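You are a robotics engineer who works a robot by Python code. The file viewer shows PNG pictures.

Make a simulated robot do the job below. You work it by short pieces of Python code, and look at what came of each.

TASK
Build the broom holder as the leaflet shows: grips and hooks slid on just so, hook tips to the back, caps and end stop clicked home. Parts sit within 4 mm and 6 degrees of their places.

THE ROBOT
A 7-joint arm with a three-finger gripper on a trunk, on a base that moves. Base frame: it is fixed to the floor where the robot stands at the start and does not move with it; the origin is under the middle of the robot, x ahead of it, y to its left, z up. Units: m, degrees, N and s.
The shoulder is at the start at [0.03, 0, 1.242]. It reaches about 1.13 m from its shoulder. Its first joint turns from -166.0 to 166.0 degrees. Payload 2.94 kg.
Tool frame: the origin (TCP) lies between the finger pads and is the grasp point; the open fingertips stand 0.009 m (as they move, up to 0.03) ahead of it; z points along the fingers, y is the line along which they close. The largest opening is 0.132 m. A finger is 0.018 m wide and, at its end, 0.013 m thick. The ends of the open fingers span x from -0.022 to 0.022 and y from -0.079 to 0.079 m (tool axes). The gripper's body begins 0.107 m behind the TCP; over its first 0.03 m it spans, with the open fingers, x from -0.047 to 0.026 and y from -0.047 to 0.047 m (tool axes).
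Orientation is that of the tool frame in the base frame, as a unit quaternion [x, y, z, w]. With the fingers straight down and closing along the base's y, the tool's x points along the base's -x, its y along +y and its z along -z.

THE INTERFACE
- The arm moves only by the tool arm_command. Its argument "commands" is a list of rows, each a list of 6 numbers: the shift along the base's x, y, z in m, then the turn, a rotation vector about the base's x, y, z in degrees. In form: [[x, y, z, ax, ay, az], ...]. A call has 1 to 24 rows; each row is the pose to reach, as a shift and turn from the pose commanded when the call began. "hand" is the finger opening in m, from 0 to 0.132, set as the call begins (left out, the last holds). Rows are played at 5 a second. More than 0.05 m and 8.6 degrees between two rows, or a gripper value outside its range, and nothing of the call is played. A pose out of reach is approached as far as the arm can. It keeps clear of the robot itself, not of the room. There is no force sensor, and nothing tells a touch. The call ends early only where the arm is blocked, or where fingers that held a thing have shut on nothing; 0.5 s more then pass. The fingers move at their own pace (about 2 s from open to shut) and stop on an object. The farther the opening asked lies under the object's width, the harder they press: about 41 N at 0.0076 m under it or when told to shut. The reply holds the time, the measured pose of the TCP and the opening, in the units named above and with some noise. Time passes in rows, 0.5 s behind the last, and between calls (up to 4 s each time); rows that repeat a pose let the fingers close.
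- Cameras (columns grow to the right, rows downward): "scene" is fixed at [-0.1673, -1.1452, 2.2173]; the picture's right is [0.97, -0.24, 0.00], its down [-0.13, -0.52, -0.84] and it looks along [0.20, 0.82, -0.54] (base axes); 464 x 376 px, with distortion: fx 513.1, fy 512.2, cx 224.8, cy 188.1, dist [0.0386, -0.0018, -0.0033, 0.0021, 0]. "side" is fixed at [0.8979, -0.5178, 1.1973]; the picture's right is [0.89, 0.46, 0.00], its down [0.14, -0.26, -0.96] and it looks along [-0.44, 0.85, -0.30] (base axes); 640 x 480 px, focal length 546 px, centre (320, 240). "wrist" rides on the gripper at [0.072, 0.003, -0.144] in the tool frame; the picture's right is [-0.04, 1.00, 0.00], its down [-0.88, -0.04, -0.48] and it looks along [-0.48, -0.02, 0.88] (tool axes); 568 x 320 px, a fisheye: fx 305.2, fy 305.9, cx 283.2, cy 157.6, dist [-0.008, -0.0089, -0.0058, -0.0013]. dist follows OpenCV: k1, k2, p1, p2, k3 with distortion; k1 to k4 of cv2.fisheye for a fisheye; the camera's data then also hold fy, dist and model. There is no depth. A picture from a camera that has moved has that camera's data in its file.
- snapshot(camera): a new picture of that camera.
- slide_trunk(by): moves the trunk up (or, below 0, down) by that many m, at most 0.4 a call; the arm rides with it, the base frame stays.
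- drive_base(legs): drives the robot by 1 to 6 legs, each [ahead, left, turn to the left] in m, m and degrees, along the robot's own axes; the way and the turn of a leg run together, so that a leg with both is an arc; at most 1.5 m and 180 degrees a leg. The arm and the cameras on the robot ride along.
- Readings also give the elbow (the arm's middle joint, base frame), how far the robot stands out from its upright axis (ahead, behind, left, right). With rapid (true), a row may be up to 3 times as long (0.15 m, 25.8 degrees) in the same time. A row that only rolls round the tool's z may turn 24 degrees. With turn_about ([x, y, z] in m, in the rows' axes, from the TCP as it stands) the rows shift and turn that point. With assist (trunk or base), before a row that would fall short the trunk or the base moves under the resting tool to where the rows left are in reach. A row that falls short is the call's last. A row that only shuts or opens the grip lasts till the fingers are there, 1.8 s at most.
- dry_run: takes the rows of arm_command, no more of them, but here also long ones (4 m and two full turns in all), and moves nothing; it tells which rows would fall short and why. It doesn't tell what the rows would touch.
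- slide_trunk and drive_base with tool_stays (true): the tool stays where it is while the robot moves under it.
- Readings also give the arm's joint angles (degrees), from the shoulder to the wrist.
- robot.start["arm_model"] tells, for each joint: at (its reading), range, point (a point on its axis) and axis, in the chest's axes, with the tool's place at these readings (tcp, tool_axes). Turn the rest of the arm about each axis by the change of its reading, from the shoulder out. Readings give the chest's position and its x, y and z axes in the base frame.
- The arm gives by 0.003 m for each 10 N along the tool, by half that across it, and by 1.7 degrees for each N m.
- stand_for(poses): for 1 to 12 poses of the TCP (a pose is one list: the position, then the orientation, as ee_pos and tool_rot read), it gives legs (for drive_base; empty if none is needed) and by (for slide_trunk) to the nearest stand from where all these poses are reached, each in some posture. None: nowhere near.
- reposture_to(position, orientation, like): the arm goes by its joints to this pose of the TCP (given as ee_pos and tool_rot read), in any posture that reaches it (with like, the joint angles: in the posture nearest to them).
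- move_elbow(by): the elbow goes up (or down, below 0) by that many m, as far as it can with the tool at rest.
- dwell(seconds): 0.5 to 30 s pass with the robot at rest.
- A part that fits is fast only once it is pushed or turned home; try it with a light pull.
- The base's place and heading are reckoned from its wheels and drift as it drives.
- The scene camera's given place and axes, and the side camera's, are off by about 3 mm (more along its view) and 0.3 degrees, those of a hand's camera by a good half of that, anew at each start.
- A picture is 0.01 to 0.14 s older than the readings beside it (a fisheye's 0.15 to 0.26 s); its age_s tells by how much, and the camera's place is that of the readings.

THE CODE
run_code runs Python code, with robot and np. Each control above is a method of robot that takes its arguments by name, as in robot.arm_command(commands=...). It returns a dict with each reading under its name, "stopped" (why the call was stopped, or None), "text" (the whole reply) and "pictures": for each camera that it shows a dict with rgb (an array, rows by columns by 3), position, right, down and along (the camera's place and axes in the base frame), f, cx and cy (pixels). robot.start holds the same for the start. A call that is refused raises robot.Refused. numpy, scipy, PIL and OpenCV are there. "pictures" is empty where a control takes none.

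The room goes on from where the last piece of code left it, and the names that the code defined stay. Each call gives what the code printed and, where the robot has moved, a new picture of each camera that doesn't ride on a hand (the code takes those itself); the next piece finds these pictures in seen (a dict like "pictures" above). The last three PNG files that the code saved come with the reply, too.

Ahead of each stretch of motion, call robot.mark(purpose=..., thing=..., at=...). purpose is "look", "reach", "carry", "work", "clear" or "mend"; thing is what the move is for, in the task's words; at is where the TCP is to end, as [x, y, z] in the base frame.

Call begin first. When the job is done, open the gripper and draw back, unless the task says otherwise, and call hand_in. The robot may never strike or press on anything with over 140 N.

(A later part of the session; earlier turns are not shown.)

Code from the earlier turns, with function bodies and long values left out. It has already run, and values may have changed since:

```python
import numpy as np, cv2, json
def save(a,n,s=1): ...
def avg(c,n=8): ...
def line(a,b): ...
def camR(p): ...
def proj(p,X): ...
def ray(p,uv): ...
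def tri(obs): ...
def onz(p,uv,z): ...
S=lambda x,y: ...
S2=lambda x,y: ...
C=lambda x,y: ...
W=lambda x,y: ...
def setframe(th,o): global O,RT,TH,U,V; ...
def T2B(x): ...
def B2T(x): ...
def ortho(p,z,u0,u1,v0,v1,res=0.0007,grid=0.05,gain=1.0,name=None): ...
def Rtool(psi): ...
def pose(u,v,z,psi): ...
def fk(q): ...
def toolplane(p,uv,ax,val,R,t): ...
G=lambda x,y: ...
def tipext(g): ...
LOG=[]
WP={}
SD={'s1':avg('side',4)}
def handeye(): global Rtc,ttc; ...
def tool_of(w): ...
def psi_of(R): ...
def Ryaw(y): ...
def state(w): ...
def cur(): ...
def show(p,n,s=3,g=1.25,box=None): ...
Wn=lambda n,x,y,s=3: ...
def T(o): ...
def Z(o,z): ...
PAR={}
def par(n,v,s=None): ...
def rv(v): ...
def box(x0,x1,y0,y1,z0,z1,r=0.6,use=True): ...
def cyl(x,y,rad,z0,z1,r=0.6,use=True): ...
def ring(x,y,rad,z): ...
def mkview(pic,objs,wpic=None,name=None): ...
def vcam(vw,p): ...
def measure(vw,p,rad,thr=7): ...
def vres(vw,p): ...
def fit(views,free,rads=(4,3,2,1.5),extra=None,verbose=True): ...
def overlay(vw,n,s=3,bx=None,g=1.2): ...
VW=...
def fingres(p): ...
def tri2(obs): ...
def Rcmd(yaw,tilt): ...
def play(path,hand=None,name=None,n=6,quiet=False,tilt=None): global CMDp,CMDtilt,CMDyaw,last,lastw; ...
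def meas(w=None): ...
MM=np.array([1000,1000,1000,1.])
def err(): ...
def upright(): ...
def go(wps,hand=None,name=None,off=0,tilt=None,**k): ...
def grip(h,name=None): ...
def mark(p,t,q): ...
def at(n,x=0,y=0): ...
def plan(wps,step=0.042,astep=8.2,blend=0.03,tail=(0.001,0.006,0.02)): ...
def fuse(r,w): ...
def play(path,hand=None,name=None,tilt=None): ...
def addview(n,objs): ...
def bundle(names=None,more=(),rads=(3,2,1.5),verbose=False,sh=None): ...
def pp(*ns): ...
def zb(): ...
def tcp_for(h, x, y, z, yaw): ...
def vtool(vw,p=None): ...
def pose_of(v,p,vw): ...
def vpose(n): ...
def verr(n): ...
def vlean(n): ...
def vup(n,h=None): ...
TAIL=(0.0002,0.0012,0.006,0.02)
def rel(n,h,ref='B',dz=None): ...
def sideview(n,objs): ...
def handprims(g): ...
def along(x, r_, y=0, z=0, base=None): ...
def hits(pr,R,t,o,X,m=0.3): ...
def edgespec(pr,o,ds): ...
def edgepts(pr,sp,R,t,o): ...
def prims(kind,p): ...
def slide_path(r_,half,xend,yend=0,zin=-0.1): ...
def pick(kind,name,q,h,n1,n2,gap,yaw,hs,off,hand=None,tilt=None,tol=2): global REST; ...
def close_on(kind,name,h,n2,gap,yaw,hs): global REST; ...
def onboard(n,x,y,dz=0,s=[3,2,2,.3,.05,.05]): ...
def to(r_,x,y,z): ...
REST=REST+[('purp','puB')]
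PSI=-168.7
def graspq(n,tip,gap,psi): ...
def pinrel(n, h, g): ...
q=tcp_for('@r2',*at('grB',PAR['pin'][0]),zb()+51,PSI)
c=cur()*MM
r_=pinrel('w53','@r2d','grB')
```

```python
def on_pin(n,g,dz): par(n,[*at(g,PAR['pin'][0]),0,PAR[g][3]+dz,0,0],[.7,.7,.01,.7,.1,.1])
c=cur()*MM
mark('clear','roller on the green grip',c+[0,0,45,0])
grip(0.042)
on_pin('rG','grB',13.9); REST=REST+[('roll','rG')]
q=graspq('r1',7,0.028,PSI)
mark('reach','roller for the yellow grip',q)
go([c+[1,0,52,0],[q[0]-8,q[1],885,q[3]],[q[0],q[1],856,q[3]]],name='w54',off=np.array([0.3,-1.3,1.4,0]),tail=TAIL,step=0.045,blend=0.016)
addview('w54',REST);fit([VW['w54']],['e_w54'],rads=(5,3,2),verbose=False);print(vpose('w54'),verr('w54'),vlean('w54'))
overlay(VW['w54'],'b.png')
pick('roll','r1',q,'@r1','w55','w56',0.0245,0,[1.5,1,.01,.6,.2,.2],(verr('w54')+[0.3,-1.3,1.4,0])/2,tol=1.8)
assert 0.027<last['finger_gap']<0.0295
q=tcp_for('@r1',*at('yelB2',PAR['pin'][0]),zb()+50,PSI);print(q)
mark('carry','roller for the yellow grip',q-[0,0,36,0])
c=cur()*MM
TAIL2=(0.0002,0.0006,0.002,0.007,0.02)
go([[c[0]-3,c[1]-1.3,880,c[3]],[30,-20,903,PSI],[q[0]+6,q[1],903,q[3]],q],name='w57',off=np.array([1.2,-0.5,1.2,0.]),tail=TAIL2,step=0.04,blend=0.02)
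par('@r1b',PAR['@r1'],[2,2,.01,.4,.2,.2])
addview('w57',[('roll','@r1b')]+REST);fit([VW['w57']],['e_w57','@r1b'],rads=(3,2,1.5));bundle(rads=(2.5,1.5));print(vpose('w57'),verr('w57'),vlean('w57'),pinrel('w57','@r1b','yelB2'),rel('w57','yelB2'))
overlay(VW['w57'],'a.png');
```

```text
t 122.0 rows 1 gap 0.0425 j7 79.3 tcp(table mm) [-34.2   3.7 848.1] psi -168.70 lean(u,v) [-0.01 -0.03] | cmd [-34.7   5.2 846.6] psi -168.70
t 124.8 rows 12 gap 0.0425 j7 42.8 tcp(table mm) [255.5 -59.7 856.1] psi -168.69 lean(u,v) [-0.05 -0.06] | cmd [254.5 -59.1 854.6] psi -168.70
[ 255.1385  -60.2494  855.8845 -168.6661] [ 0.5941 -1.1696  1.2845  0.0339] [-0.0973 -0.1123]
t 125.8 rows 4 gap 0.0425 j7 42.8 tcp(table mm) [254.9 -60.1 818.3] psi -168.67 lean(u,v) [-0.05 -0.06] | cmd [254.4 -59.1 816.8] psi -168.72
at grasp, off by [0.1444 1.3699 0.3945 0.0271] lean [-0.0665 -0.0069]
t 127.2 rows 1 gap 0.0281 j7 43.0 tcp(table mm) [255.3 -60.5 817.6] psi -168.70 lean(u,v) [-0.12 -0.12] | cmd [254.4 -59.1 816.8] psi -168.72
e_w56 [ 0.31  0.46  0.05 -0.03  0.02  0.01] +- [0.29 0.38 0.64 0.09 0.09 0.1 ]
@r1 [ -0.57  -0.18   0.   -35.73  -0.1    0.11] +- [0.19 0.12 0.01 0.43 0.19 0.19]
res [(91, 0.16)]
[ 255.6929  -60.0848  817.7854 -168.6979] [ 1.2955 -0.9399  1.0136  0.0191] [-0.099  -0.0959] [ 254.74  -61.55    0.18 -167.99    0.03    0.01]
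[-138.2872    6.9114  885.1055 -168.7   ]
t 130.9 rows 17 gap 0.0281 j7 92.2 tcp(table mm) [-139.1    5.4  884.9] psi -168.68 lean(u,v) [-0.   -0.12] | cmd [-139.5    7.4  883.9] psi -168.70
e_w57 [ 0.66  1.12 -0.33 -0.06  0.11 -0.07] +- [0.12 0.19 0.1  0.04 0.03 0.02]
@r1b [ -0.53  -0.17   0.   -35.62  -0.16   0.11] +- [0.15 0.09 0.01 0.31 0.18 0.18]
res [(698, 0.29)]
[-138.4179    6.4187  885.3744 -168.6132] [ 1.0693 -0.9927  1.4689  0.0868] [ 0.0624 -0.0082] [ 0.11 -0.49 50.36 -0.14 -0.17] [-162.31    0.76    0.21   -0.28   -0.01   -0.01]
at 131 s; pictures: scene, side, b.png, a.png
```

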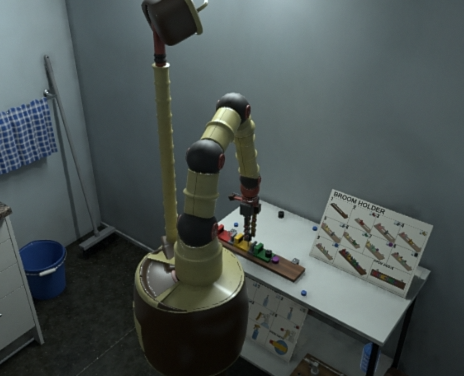

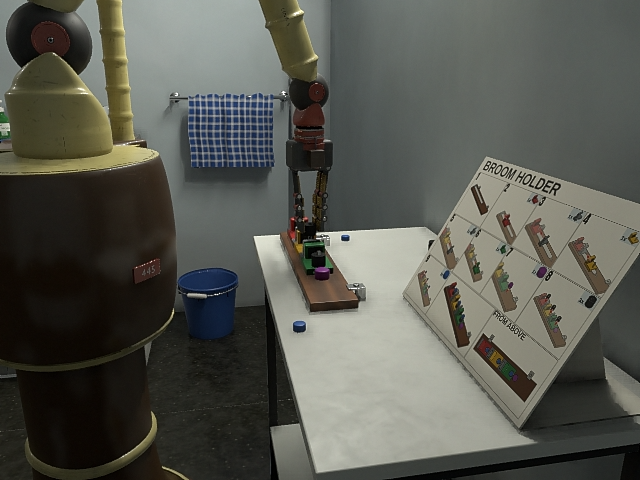

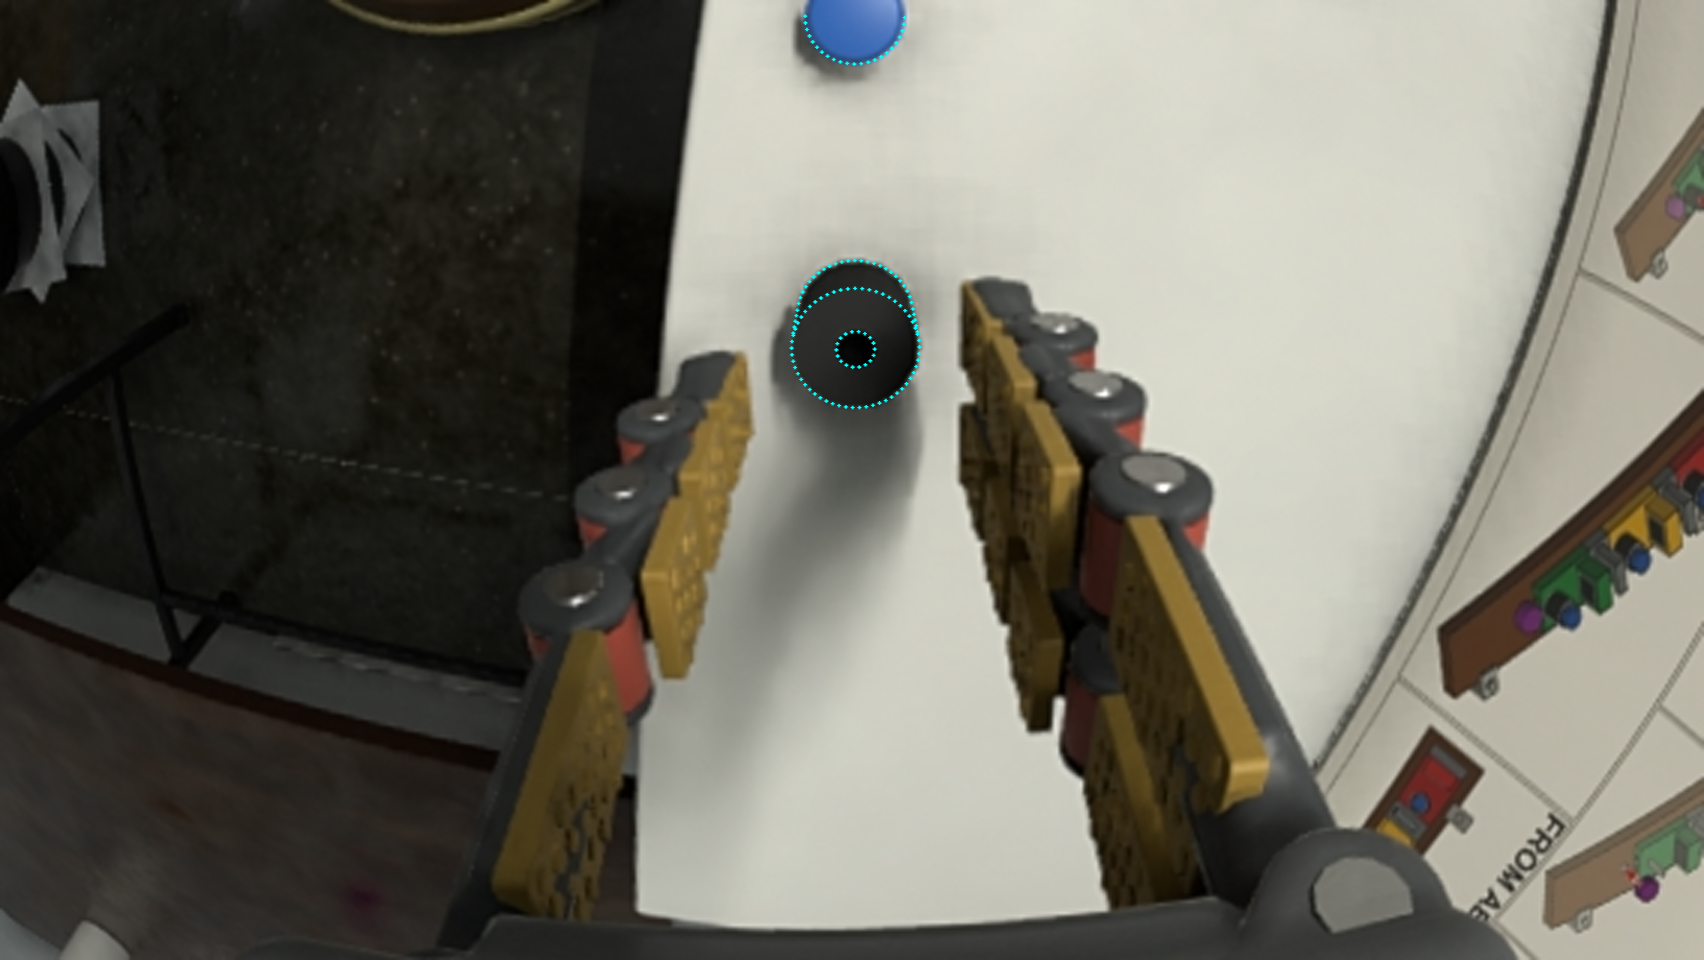

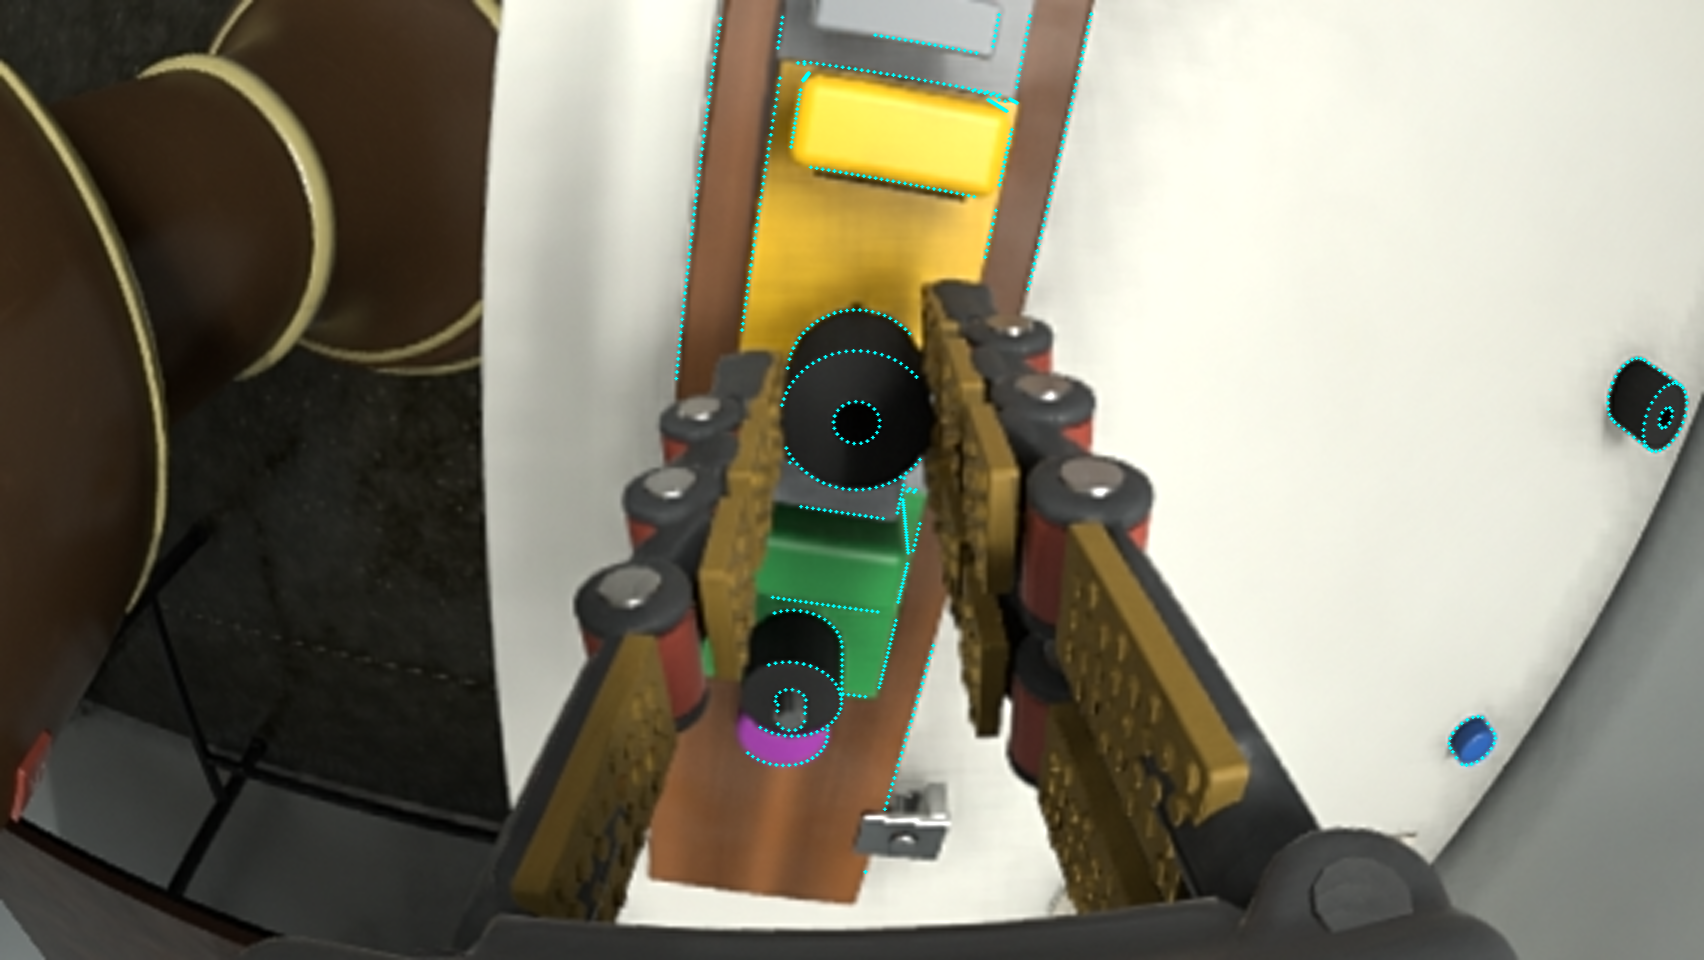

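```python
def thread(h,g,n0,n1,n2,bias=(0,0)):
    r_=pinrel(n0,h,g)
    play([to(r_,bias[0],bias[1],z) for z in(48.2,46.6,45.2,43.4,41.2,40)],name=n1)
    par(h+'c',PAR[h],[2,2,.01,2,.5,.5])
    addview(n1,[('roll',h+'c')]+REST);fit([VW[n1]],['e_'+n1,h+'c'],rads=(4,3,2,1.5),verbose=False);r_=pinrel(n1,h+'c',g);print(verr(n1),r_,PAR[h+'c'])
    assert r_[2]<42.5
    r_[2]-=verr(n1)[2]-1.3
    play([to(r_,r_[0]*.5,r_[1]*.5,z) for z in(35,28,21,16,13.9,13.2)],name=n2)
    par(h+'d',PAR[h],[2,2,.01,2,.5,.5])
    addview(n2,[('roll',h+'d')]+REST);fit([VW[n2]],['e_'+n2,h+'d'],rads=(4,3,2,1.5),verbose=False);r_=pinrel(n2,h+'d',g);print(verr(n2),r_,PAR[h+'d'])
thread('@r1b','yelB2','w57','w58','w59',bias=(0.1,-0.15))
overlay(VW['w59'],'a.png')
show(WP['w3'],'b.png',8,2.5,box=(400,0,568,100)); show(WP['w1'],'c.png',8,2.5,box=(170,160,320,310))
```

```text
t 132.4 rows 6 gap 0.0281 j7 92.2 tcp(table mm) [-139.4    7.8  875.1] psi -168.65 lean(u,v) [-0.05 -0.07] | cmd [-139.5    7.8  873.5] psi -168.70
[ 1.2107 -0.1753  1.1391  0.0923] [ 0.24  0.7  39.58 -0.1  -0.18] [ -0.5802  -0.2229   0.     -35.731   -0.1831   0.1465]
t 133.6 rows 6 gap 0.0281 j7 92.2 tcp(table mm) [-139.2    6.7  850. ] psi -168.72 lean(u,v) [ 0.03 -0.1 ] | cmd [-139.6    7.4  847. ] psi -168.70
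[ 0.6582 -0.2707  2.8562  0.0626] [-0.67  0.23 15.25 -0.16 -0.18] [ -0.3821  -0.3028   0.     -35.2407  -0.2519   0.2648]
at 134 s; pictures: scene, side, a.png, b.png, c.png
```

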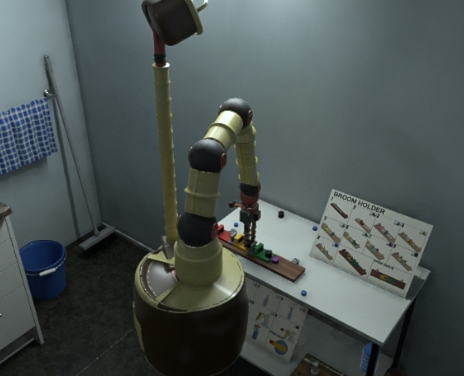

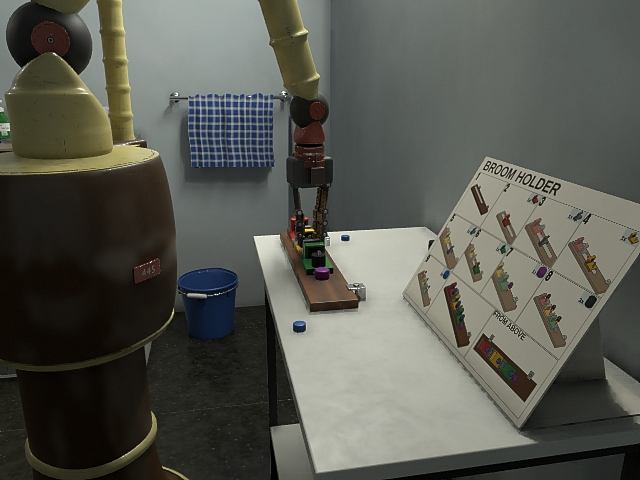

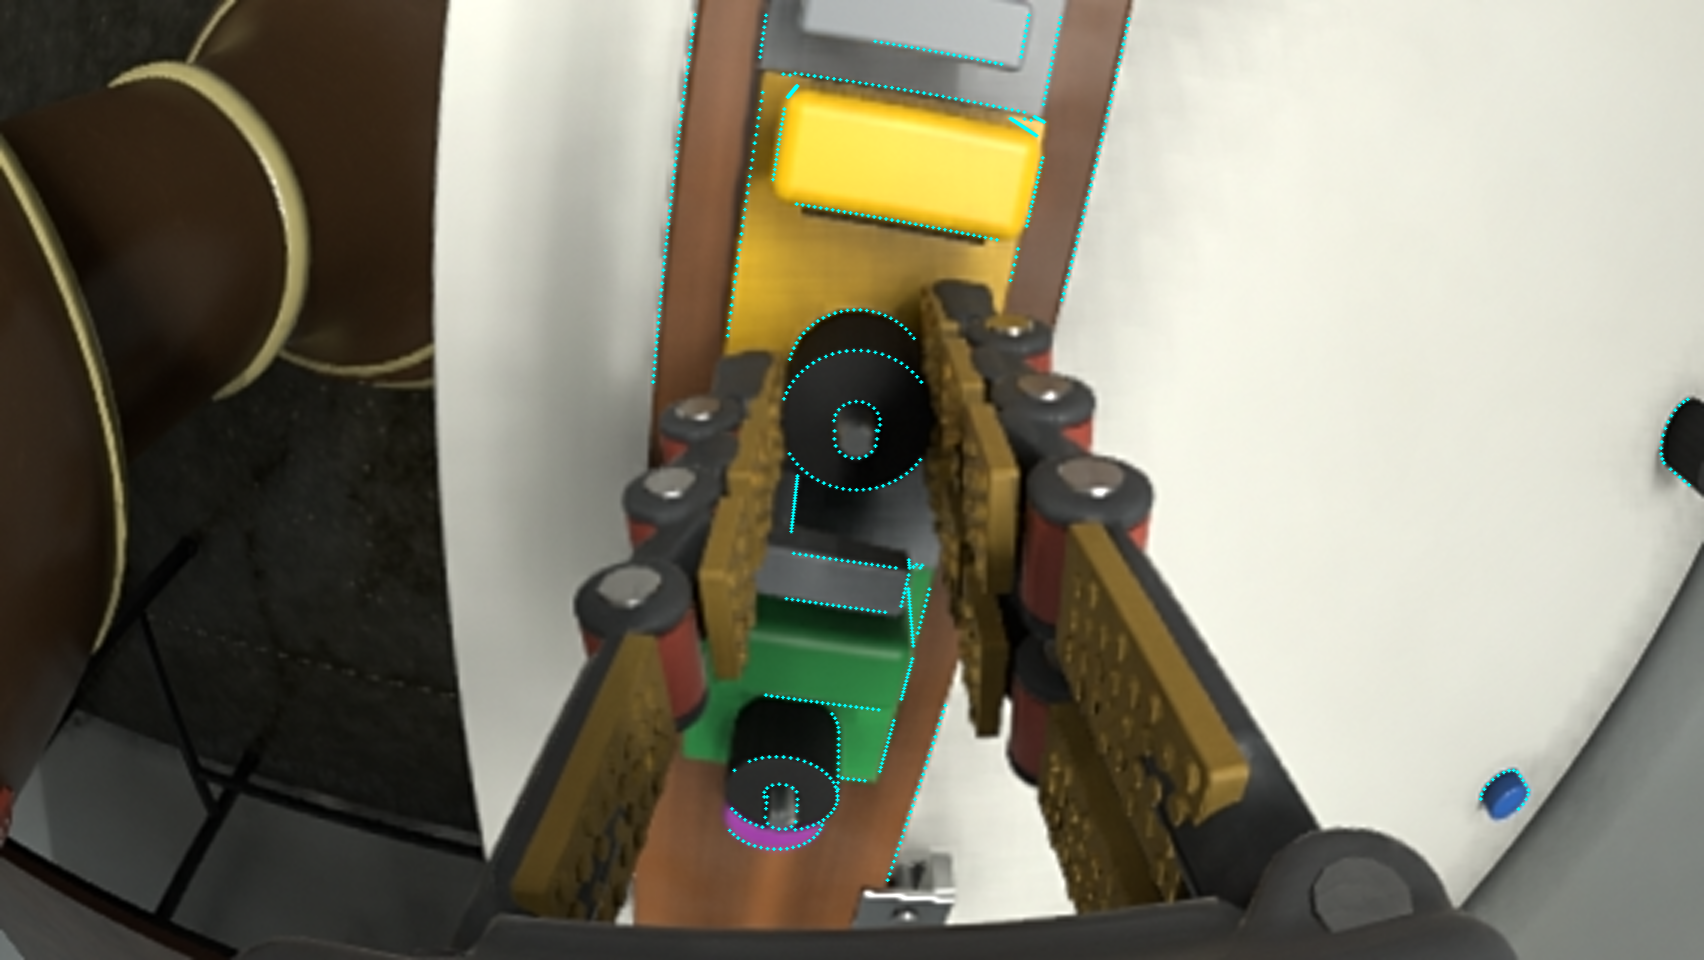

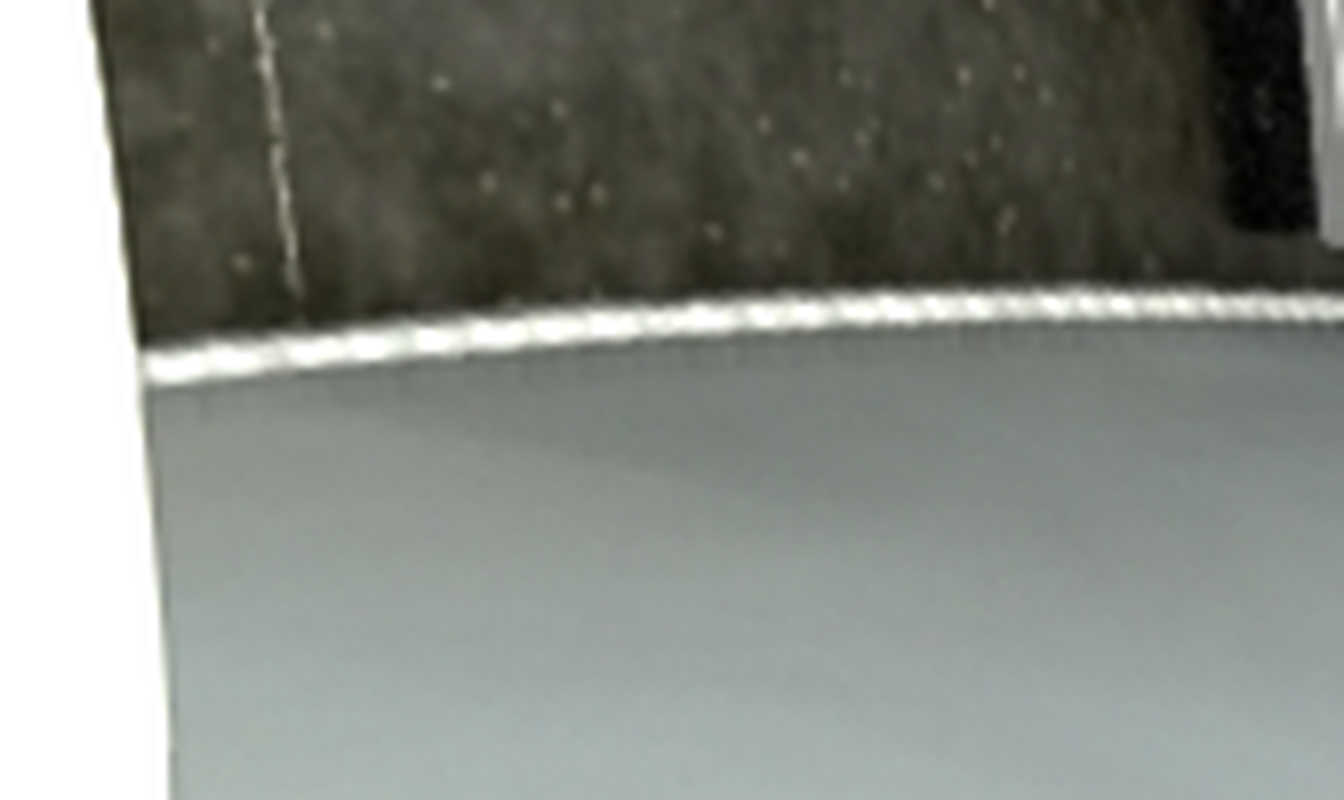

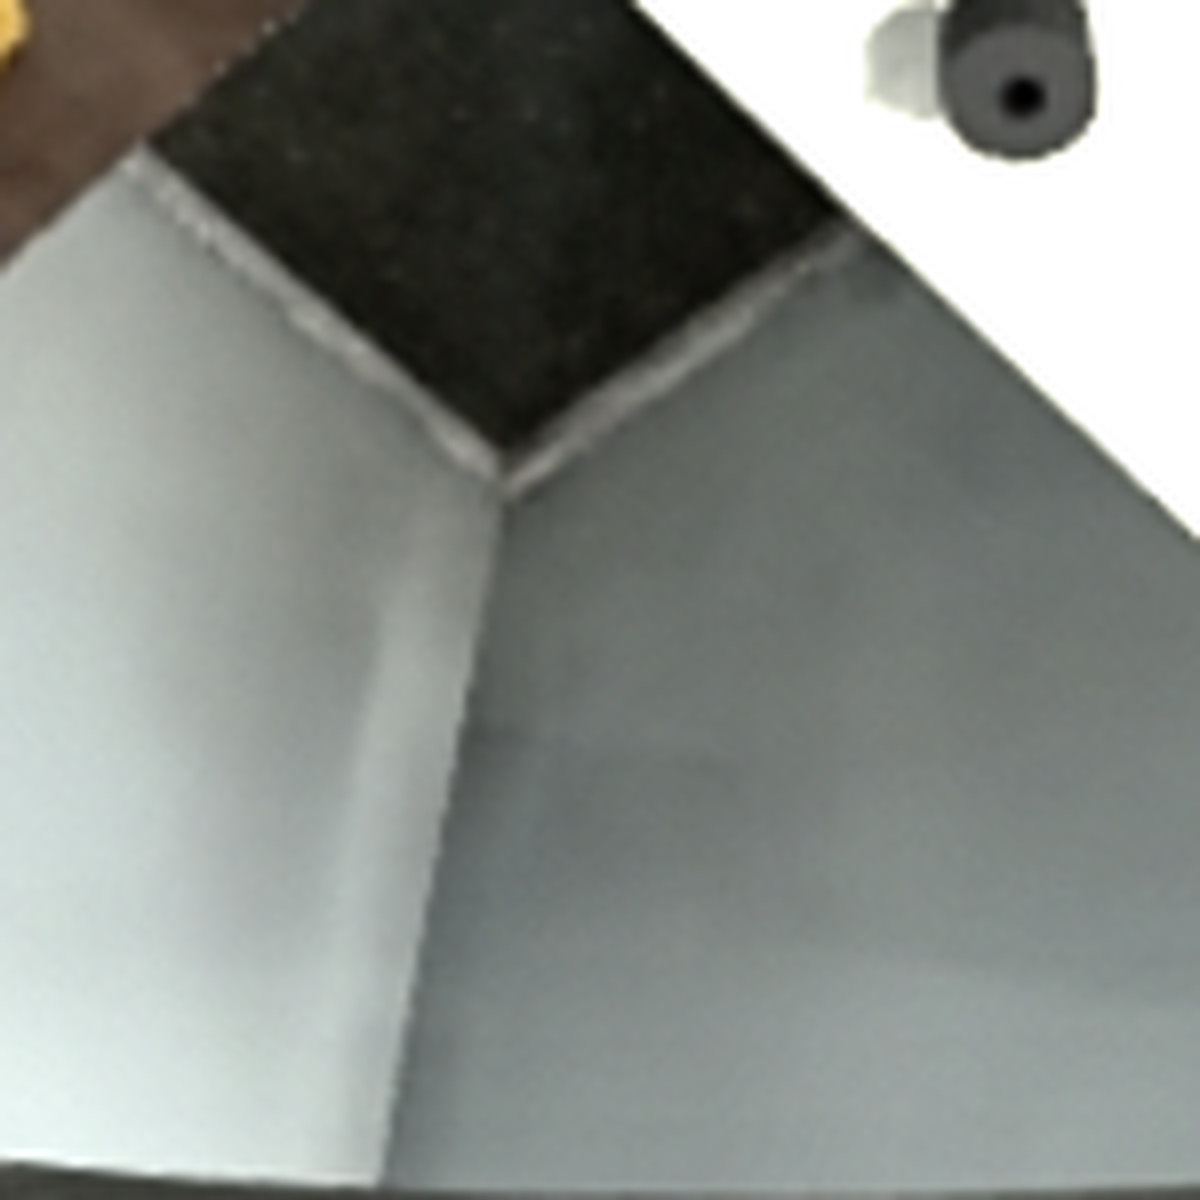

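```python
def vz(n,uv,z):
    o,d=ray(vcam(VW[n],PAR),np.array(uv)); X=o+d*(z-o[2])/d[2]; return X[1]+X[0]*np.tan(np.radians(0.7))
A=lambda x,y:(400+x/8-.5,y/8-.5); Bq=lambda x,y:(170+x/8-.5,160+y/8-.5)
print('foot',[round(vz('w3',A(*p),0),1) for p in[(180,345),(700,295),(1100,287)]],[round(vz('w1',Bq(*p),0),1) for p in[(560,418),(700,322),(830,233)]])
for h in(20,30,40,50): print(h,[round(vz('w3',A(*p),h),1) for p in[(180,387),(700,335),(1100,322)]],[round(vz('w1',Bq(*p),h),1) for p in[(560,465),(700,365),(840,262)]])
print('table back',[round(vz('w23',np.array(p)/3-.5,PAR['zt'][0]),1) for p in[(1518,2),(1200,340),(800,707),(560,912)]])
# body silhouette against a model in the side picture (psi -180)
for n in('w40','w47','w31'):
    c=vcam(VW['s0'],PAR); R,t=vtool(VW[n]); s=6; uv0=proj(c,t+R@[0,0,-170]); bx=(int(uv0[0])-60,max(0,int(uv0[1])-110),int(uv0[0])+60,int(uv0[1])+90)
    a=np.ascontiguousarray(np.clip(cv2.resize(SD[n]['rgb'][bx[1]:bx[3],bx[0]:bx[2]],None,fx=s,fy=s,interpolation=cv2.INTER_CUBIC)*1.6,0,255).astype(np.uint8))
    for (x0,x1,y,z0,z1) in[(-26,26,48,-112,-170),(-51,-26,18,-122,-160)]:
        for xx in(x0,x1):
            for yy in(-y,y):
                p=(proj(c,np.array([[xx,yy,z0],[xx,yy,z1]])@R.T+t)-bx[:2]+.5)*s; cv2.line(a,tuple(p[0].astype(int).tolist()),tuple(p[1].astype(int).tolist()),(0,255,255),1)
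    save(a,'g_%s.png'%n)
Xl=tri2([('w33',np.array((1513,546))/3-.5),('w23',np.array((652,726))/3-.5)]);print('leaflet stand rear corner',Xl, tri2([('w33',np.array((1060,755))/3-.5),('w23',np.array((198,409))/3-.5)]))
```

```text
foot [np.float64(363.3), np.float64(360.7), np.float64(362.3)] [np.float64(358.3), np.float64(360.8), np.float64(363.3)]
20 [np.float64(378.1), np.float64(376.5), np.float64(377.7)] [np.float64(374.8), np.float64(374.1), np.float64(372.3)]
30 [np.float64(376.1), np.float64(374.4), np.float64(375.7)] [np.float64(369.8), np.float64(369.1), np.float64(367.3)]
40 [np.float64(374.0), np.float64(372.4), np.float64(373.6)] [np.float64(364.7), np.float64(364.1), np.float64(362.3)]
50 [np.float64(371.9), np.float64(370.3), np.float64(371.5)] [np.float64(359.7), np.float64(359.0), np.float64(357.3)]
table back [np.float64(370.7), np.float64(371.3), np.float64(370.5), np.float64(372.2)]
leaflet stand rear corner (array([ 86.1, 337. , 781.8]), [array([0. , 0.1]), array([ 0.1, -0. ])]) (array([ 79.3, 147.8, 788.3]), [array([0. , 0.4]), array([ 0.3, -0.2])])
at 134 s; pictures: g_w40.png, g_w47.png, g_w31.png
```

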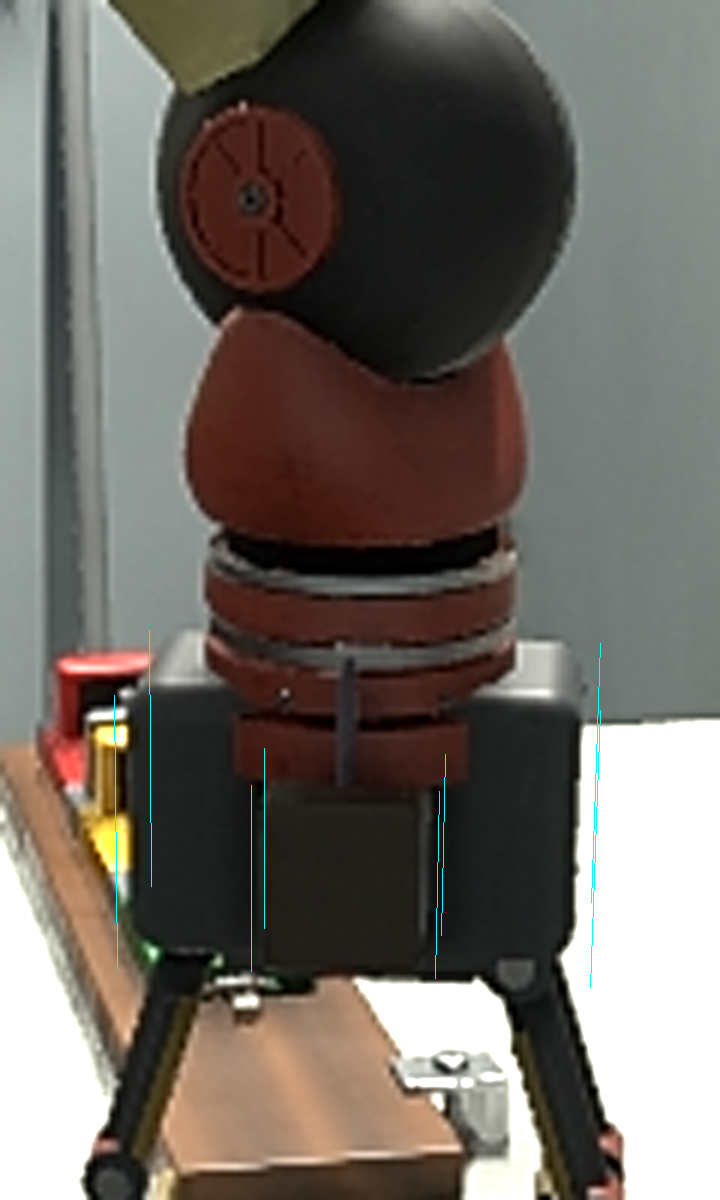

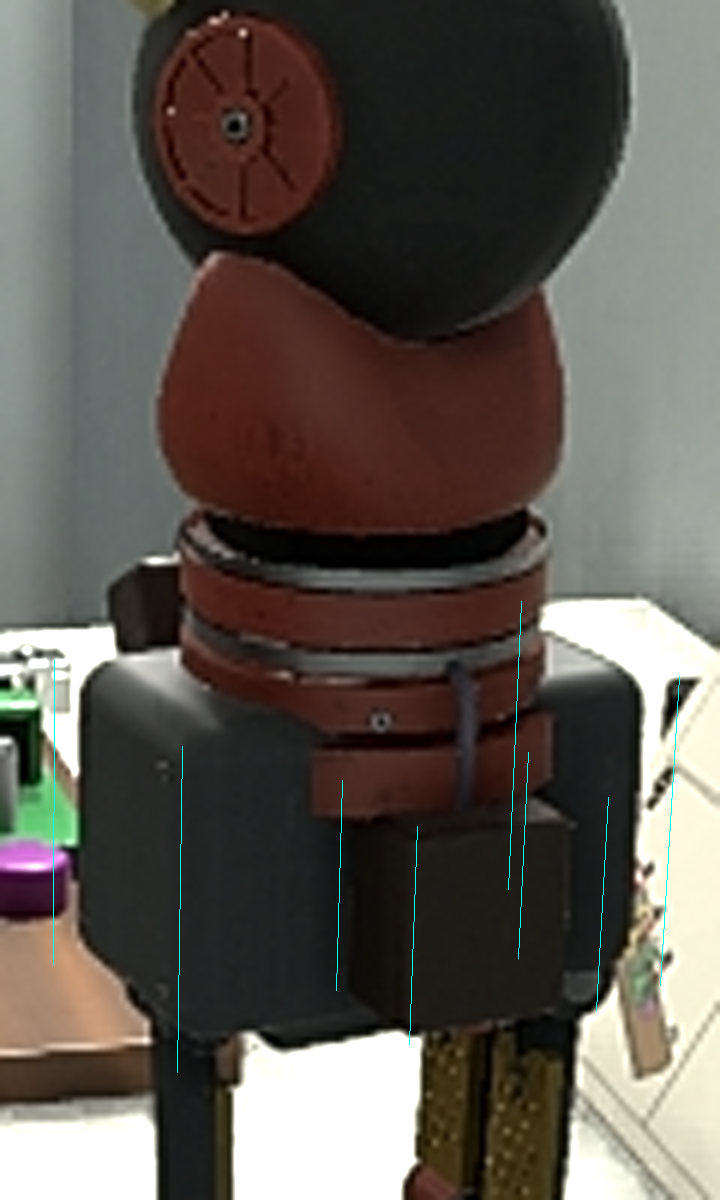

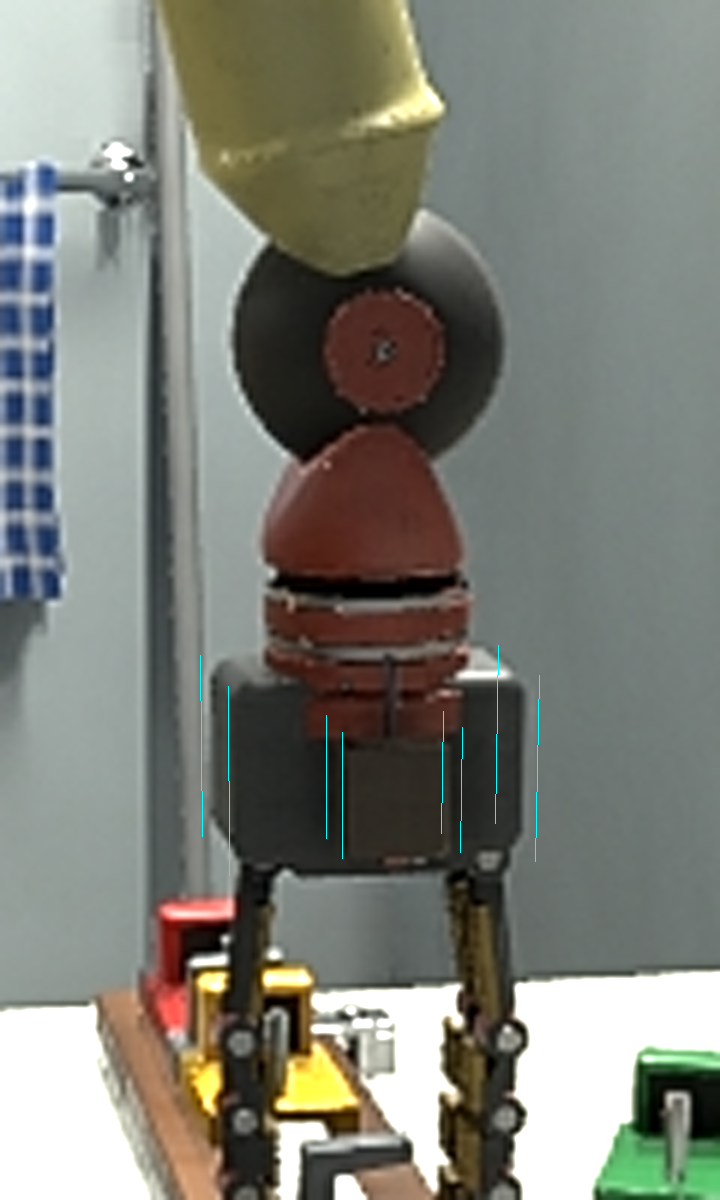

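```python
c=cur()*MM
mark('clear','roller on the yellow grip',c+[0,0,50,0])
grip(0.042)
on_pin('rY','yelB2',13.9); REST=REST+[('roll','rY')]
q=graspq('r3',7,0.028,-180.7)
mark('reach','roller for the red grip',q)
go([c+[1,-1,56,0],[q[0],q[1]-14,888,q[3]],[q[0],q[1],856,q[3]]],name='w60',off=np.array([0.7,-1.7,1.2,0]),tail=TAIL,step=0.04,blend=0.016)
addview('w60',REST);fit([VW['w60']],['e_w60'],rads=(5,3,2),verbose=False);print(vpose('w60'),verr('w60'),vlean('w60'))
overlay(VW['w60'],'b.png')
pick('roll','r3',q,'@r3','w61','w62',0.0245,0,[1.5,1,.01,.6,.2,.2],(verr('w60')+[0.7,-1.7,1.2,0])/2,tol=1.8,tilt=vup('w60'))
assert 0.027<last['finger_gap']<0.0295
q=tcp_for('@r3',*at('redB2',PAR['pin'][0]),zb()+50,PSI);print(q)
mark('carry','roller for the red grip',q-[0,0,36,0])
c=cur()*MM
TILT0=LOG[-4][2][2].copy()
go([[c[0],c[1]-6,880,c[3]],[q[0]+3,q[1]+6,905,q[3]],q],name='w63',off=np.array([1.3,-0.8,1.3,0.]),tail=TAIL2,step=0.04,blend=0.02,tilt=TILT0)
par('@r3b',PAR['@r3'],[2,2,.01,.4,.2,.2])
addview('w63',[('roll','@r3b')]+REST);fit([VW['w63']],['e_w63','@r3b','redB2'],rads=(3,2,1.5),verbose=False);bundle(rads=(2.5,1.5));print(vpose('w63'),verr('w63'),vlean('w63'),pinrel('w63','@r3b','redB2'),rel('w63','redB2'))
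overlay(VW['w63'],'a.png');
```

```text
t 134.6 rows 1 gap 0.0418 j7 92.1 tcp(table mm) [-138.7    6.3  848.9] psi -168.77 lean(u,v) [-0.08 -0.24] | cmd [-139.6    7.4  847. ] psi -168.70
t 137.9 rows 14 gap 0.0418 j7 100.9 tcp(table mm) [-163.4  316.8  855.1] psi 179.44 lean(u,v) [0.25 0.13] | cmd [-163.8  316.8  854.8] psi -180.70
[-162.9422  316.3286  854.5971 -180.537 ] [ 0.8221 -0.4992 -0.2029  0.163 ] [0.22   0.1461]
t 139.0 rows 4 gap 0.0418 j7 100.4 tcp(table mm) [-163.5  315.2  817.1] psi 179.39 lean(u,v) [-0.16 -0.3 ] | cmd [-163.8  316.2  817.5] psi -180.78
at grasp, off by [-0.1511  1.0315  0.5322  0.1864] lean [-0.1776 -0.3704]
t 140.0 rows 1 gap 0.028 j7 100.3 tcp(table mm) [-163.   314.6  819. ] psi 179.41 lean(u,v) [-0.13 -0.41] | cmd [-163.8  316.2  817.5] psi -180.78
e_w62 [0.52 0.19 0.99 0.06 0.18 0.01] +- [0.36 0.36 0.28 0.06 0.06 0.04]
@r3 [ -1.18  -0.53   0.   -36.07  -0.3    0.18] +- [0.18 0.09 0.01 0.39 0.19 0.19]
res [(341, 0.14)]
[-162.4903  315.6356  818.1083 -180.5176] [ 1.3351 -0.5919  0.6504  0.2639] [-0.1798 -0.243 ] [-167.52  309.16    0.31 -179.8     0.06   -0.01]
[-245.529     7.7222  885.2293 -168.7   ]
t 143.3 rows 15 gap 0.028 j7 104.7 tcp(table mm) [-245.8    7.8  884.6] psi -168.97 lean(u,v) [0.17 0.09] | cmd [-246.8    8.5  883.9] psi -168.70
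[-245.5176    8.2614  885.2511 -168.9387] [ 1.3114 -0.2608  1.3218 -0.2387] [0.0942 0.1606] [-0.5   0.37 50.42 -0.21 -0.57] [-268.25    0.85   -0.19   -0.16    0.01   -0.01]
at 143 s; pictures: scene, side, b.png, a.png
```

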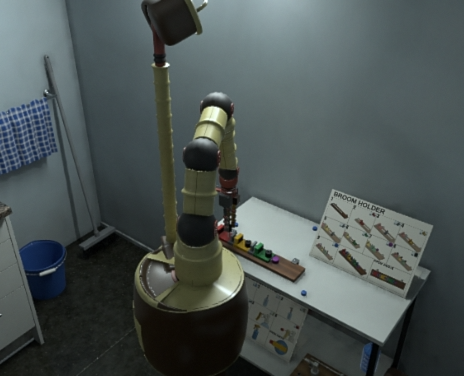

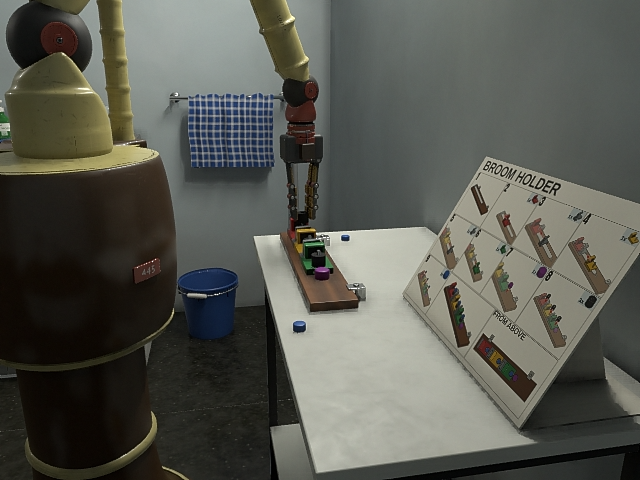

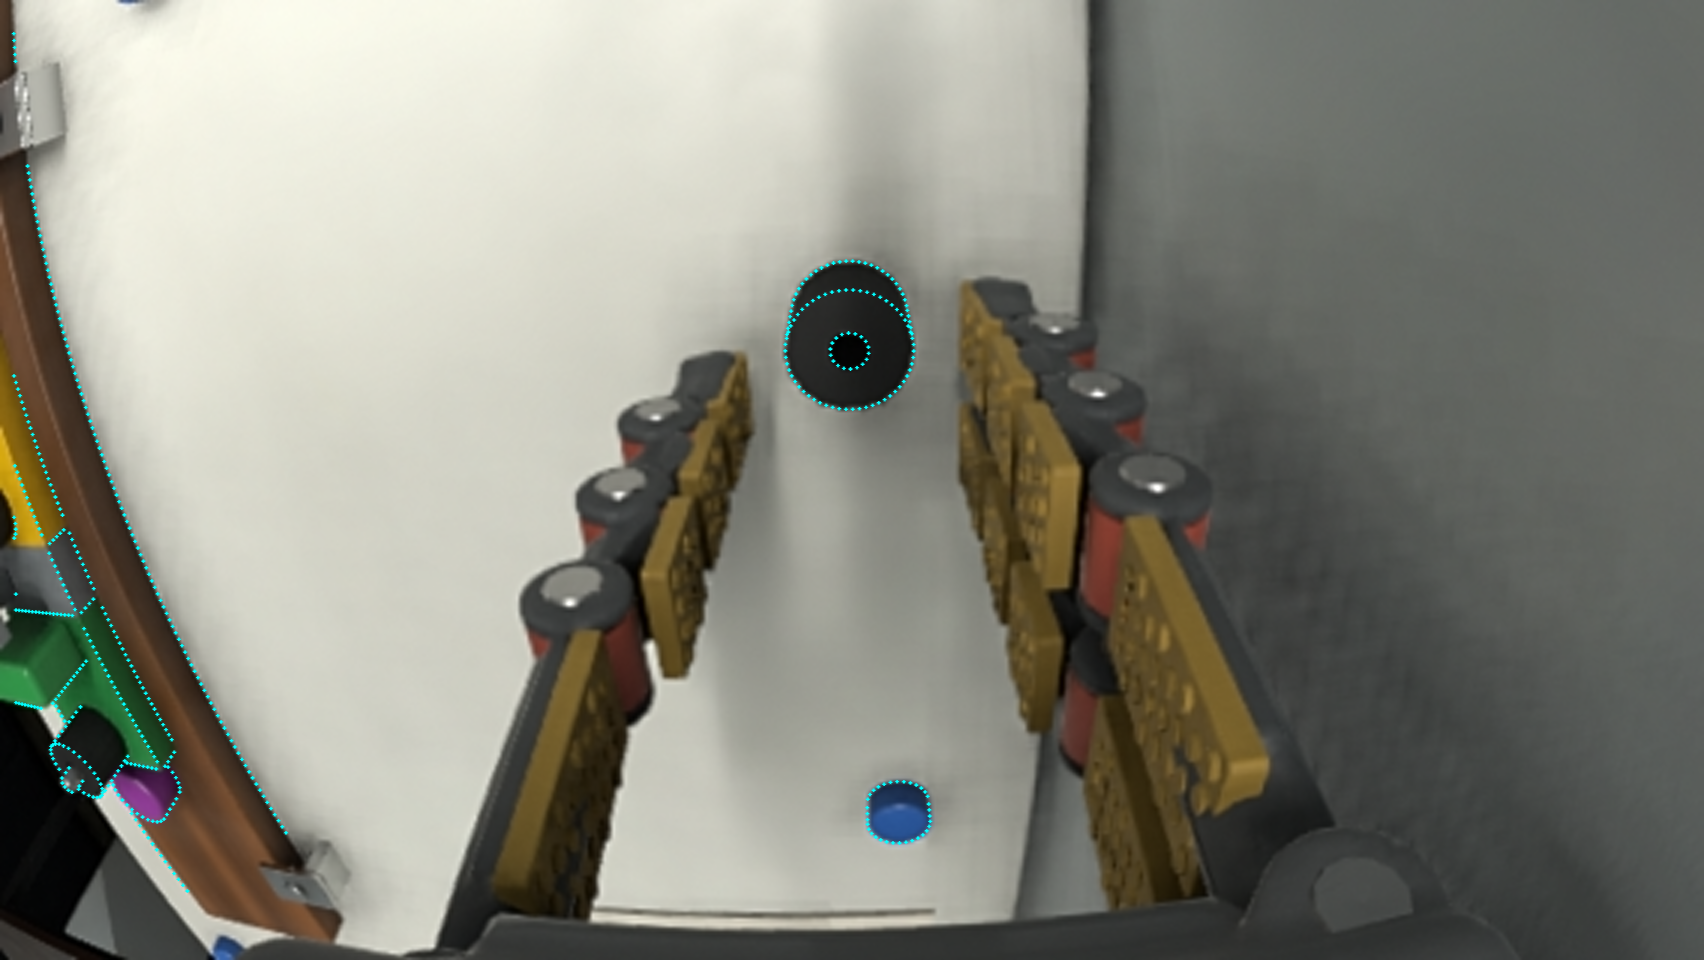

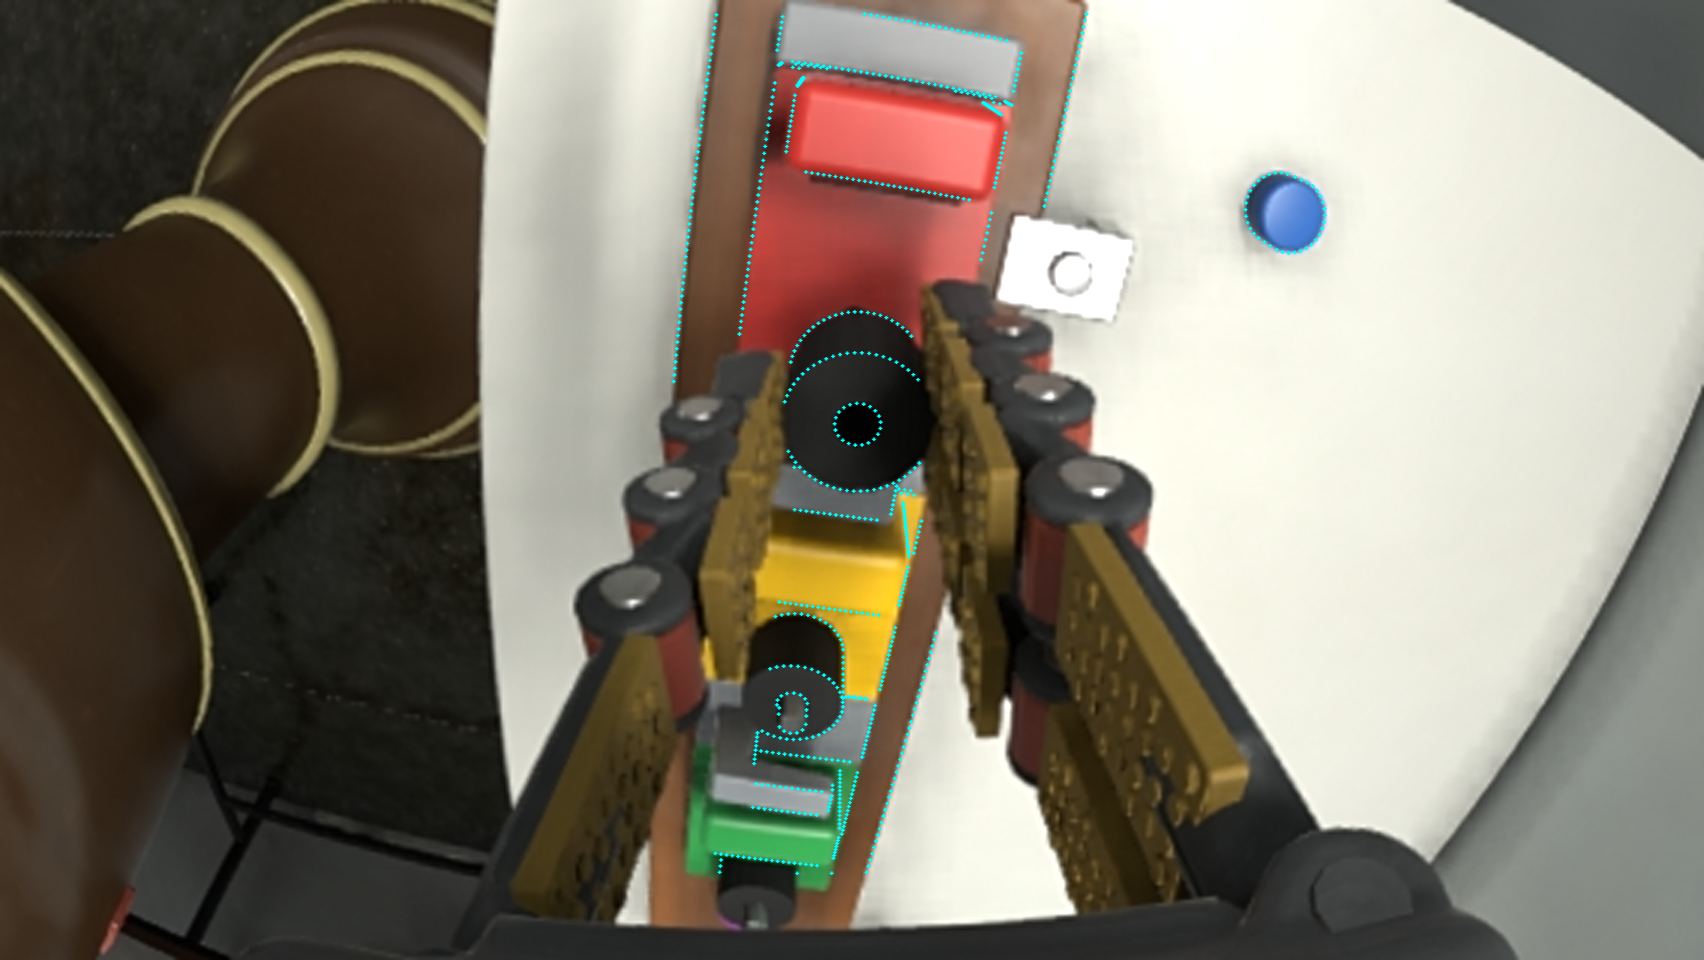

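```python
thread('@r3b','redB2','w63','w64','w65',bias=(0.0,0.1))
overlay(VW['w65'],'b.png')
assert pinrel('w65','@r3bd','redB2')[2]<16
c=cur()*MM
mark('clear','roller on the red grip',c+[0,0,45,0])
grip(0.038)
on_pin('rR','redB2',13.9); REST=REST+[('roll','rR')]
q=graspq('c2',1.2,0.0207,PSI)
mark('reach','cap for the red grip',q)
go([c+[1,-1,50,0],[q[0],q[1]-8,878,q[3]],[q[0],q[1],840,q[3]]],name='w66',off=np.array([1.1,-0.7,1.0,0]),tail=TAIL,step=0.04,blend=0.016)
addview('w66',REST);fit([VW['w66']],['e_w66','c2'],rads=(5,3,2),verbose=False);print(vpose('w66'),verr('w66'),vlean('w66'))
q=graspq('c2',1.2,0.0207,PSI)
go([q],name='w67',off=(verr('w66')+[1.1,-0.7,1.0,0])/2,tail=TAIL,step=0.02)
addview('w67',REST);fit([VW['w67']],['e_w67'],verbose=False);bundle(rads=(2,1.5));print(vpose('w67')-graspq('c2',1.2,0.0207,PSI),verr('w67'),vlean('w67'));pp('cap','pin','roll','grip')
overlay(VW['w67'],'a.png');
```

```text
t 144.9 rows 6 gap 0.028 j7 104.7 tcp(table mm) [-245.1    7.5  874.7] psi -169.03 lean(u,v) [0.14 0.05] | cmd [-246.3    8.2  873.5] psi -168.70
[ 0.5214 -0.7309  0.8681 -0.2838] [-0.64 -0.41 39.16 -0.22 -0.57] [ -1.2641  -0.5077   0.     -36.3386  -0.5413   0.2569]
t 146.3 rows 6 gap 0.028 j7 104.5 tcp(table mm) [-247.5    8.4  850.2] psi -169.04 lean(u,v) [-0.01  0.11] | cmd [-246.     8.4  847.1] psi -168.70
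[ 0.6632  0.0836  2.3925 -0.2184] [-0.26  0.71 14.47 -0.17 -0.67] [ -1.2339  -0.5802   0.     -36.1662  -0.5836   0.2691]
t 147.2 rows 1 gap 0.0381 j7 104.2 tcp(table mm) [-245.2    7.6  849.1] psi -168.81 lean(u,v) [0.02 0.02] | cmd [-246.     8.4  847.1] psi -168.70
t 149.0 rows 9 gap 0.0381 j7 103.4 tcp(table mm) [-291.6  125.7  840. ] psi -168.85 lean(u,v) [ 0.02 -0.04] | cmd [-292.2  127.4  839. ] psi -168.70
[-291.6623  126.4931  840.1565 -168.6622] [ 0.5777 -0.8981  1.1565  0.0378] [ 0.1804 -0.3548]
t 150.1 rows 5 gap 0.0381 j7 103.3 tcp(table mm) [-291.3  126.5  813. ] psi -168.77 lean(u,v) [ 0.04 -0.01] | cmd [-292.5  127.6  810.5] psi -168.72
[-0.2879  0.2871  0.8589 -0.0441] [ 0.7655 -0.4785  1.9942 -0.0252] [ 0.0952 -0.0422]
cap [10.88 11.59]
pin [22.01  3.88 45.73]
roll [14.48 23.91  4.34]
grip [37.92 27.94 13.63]
at 150 s; pictures: scene, side, b.png, a.png
```

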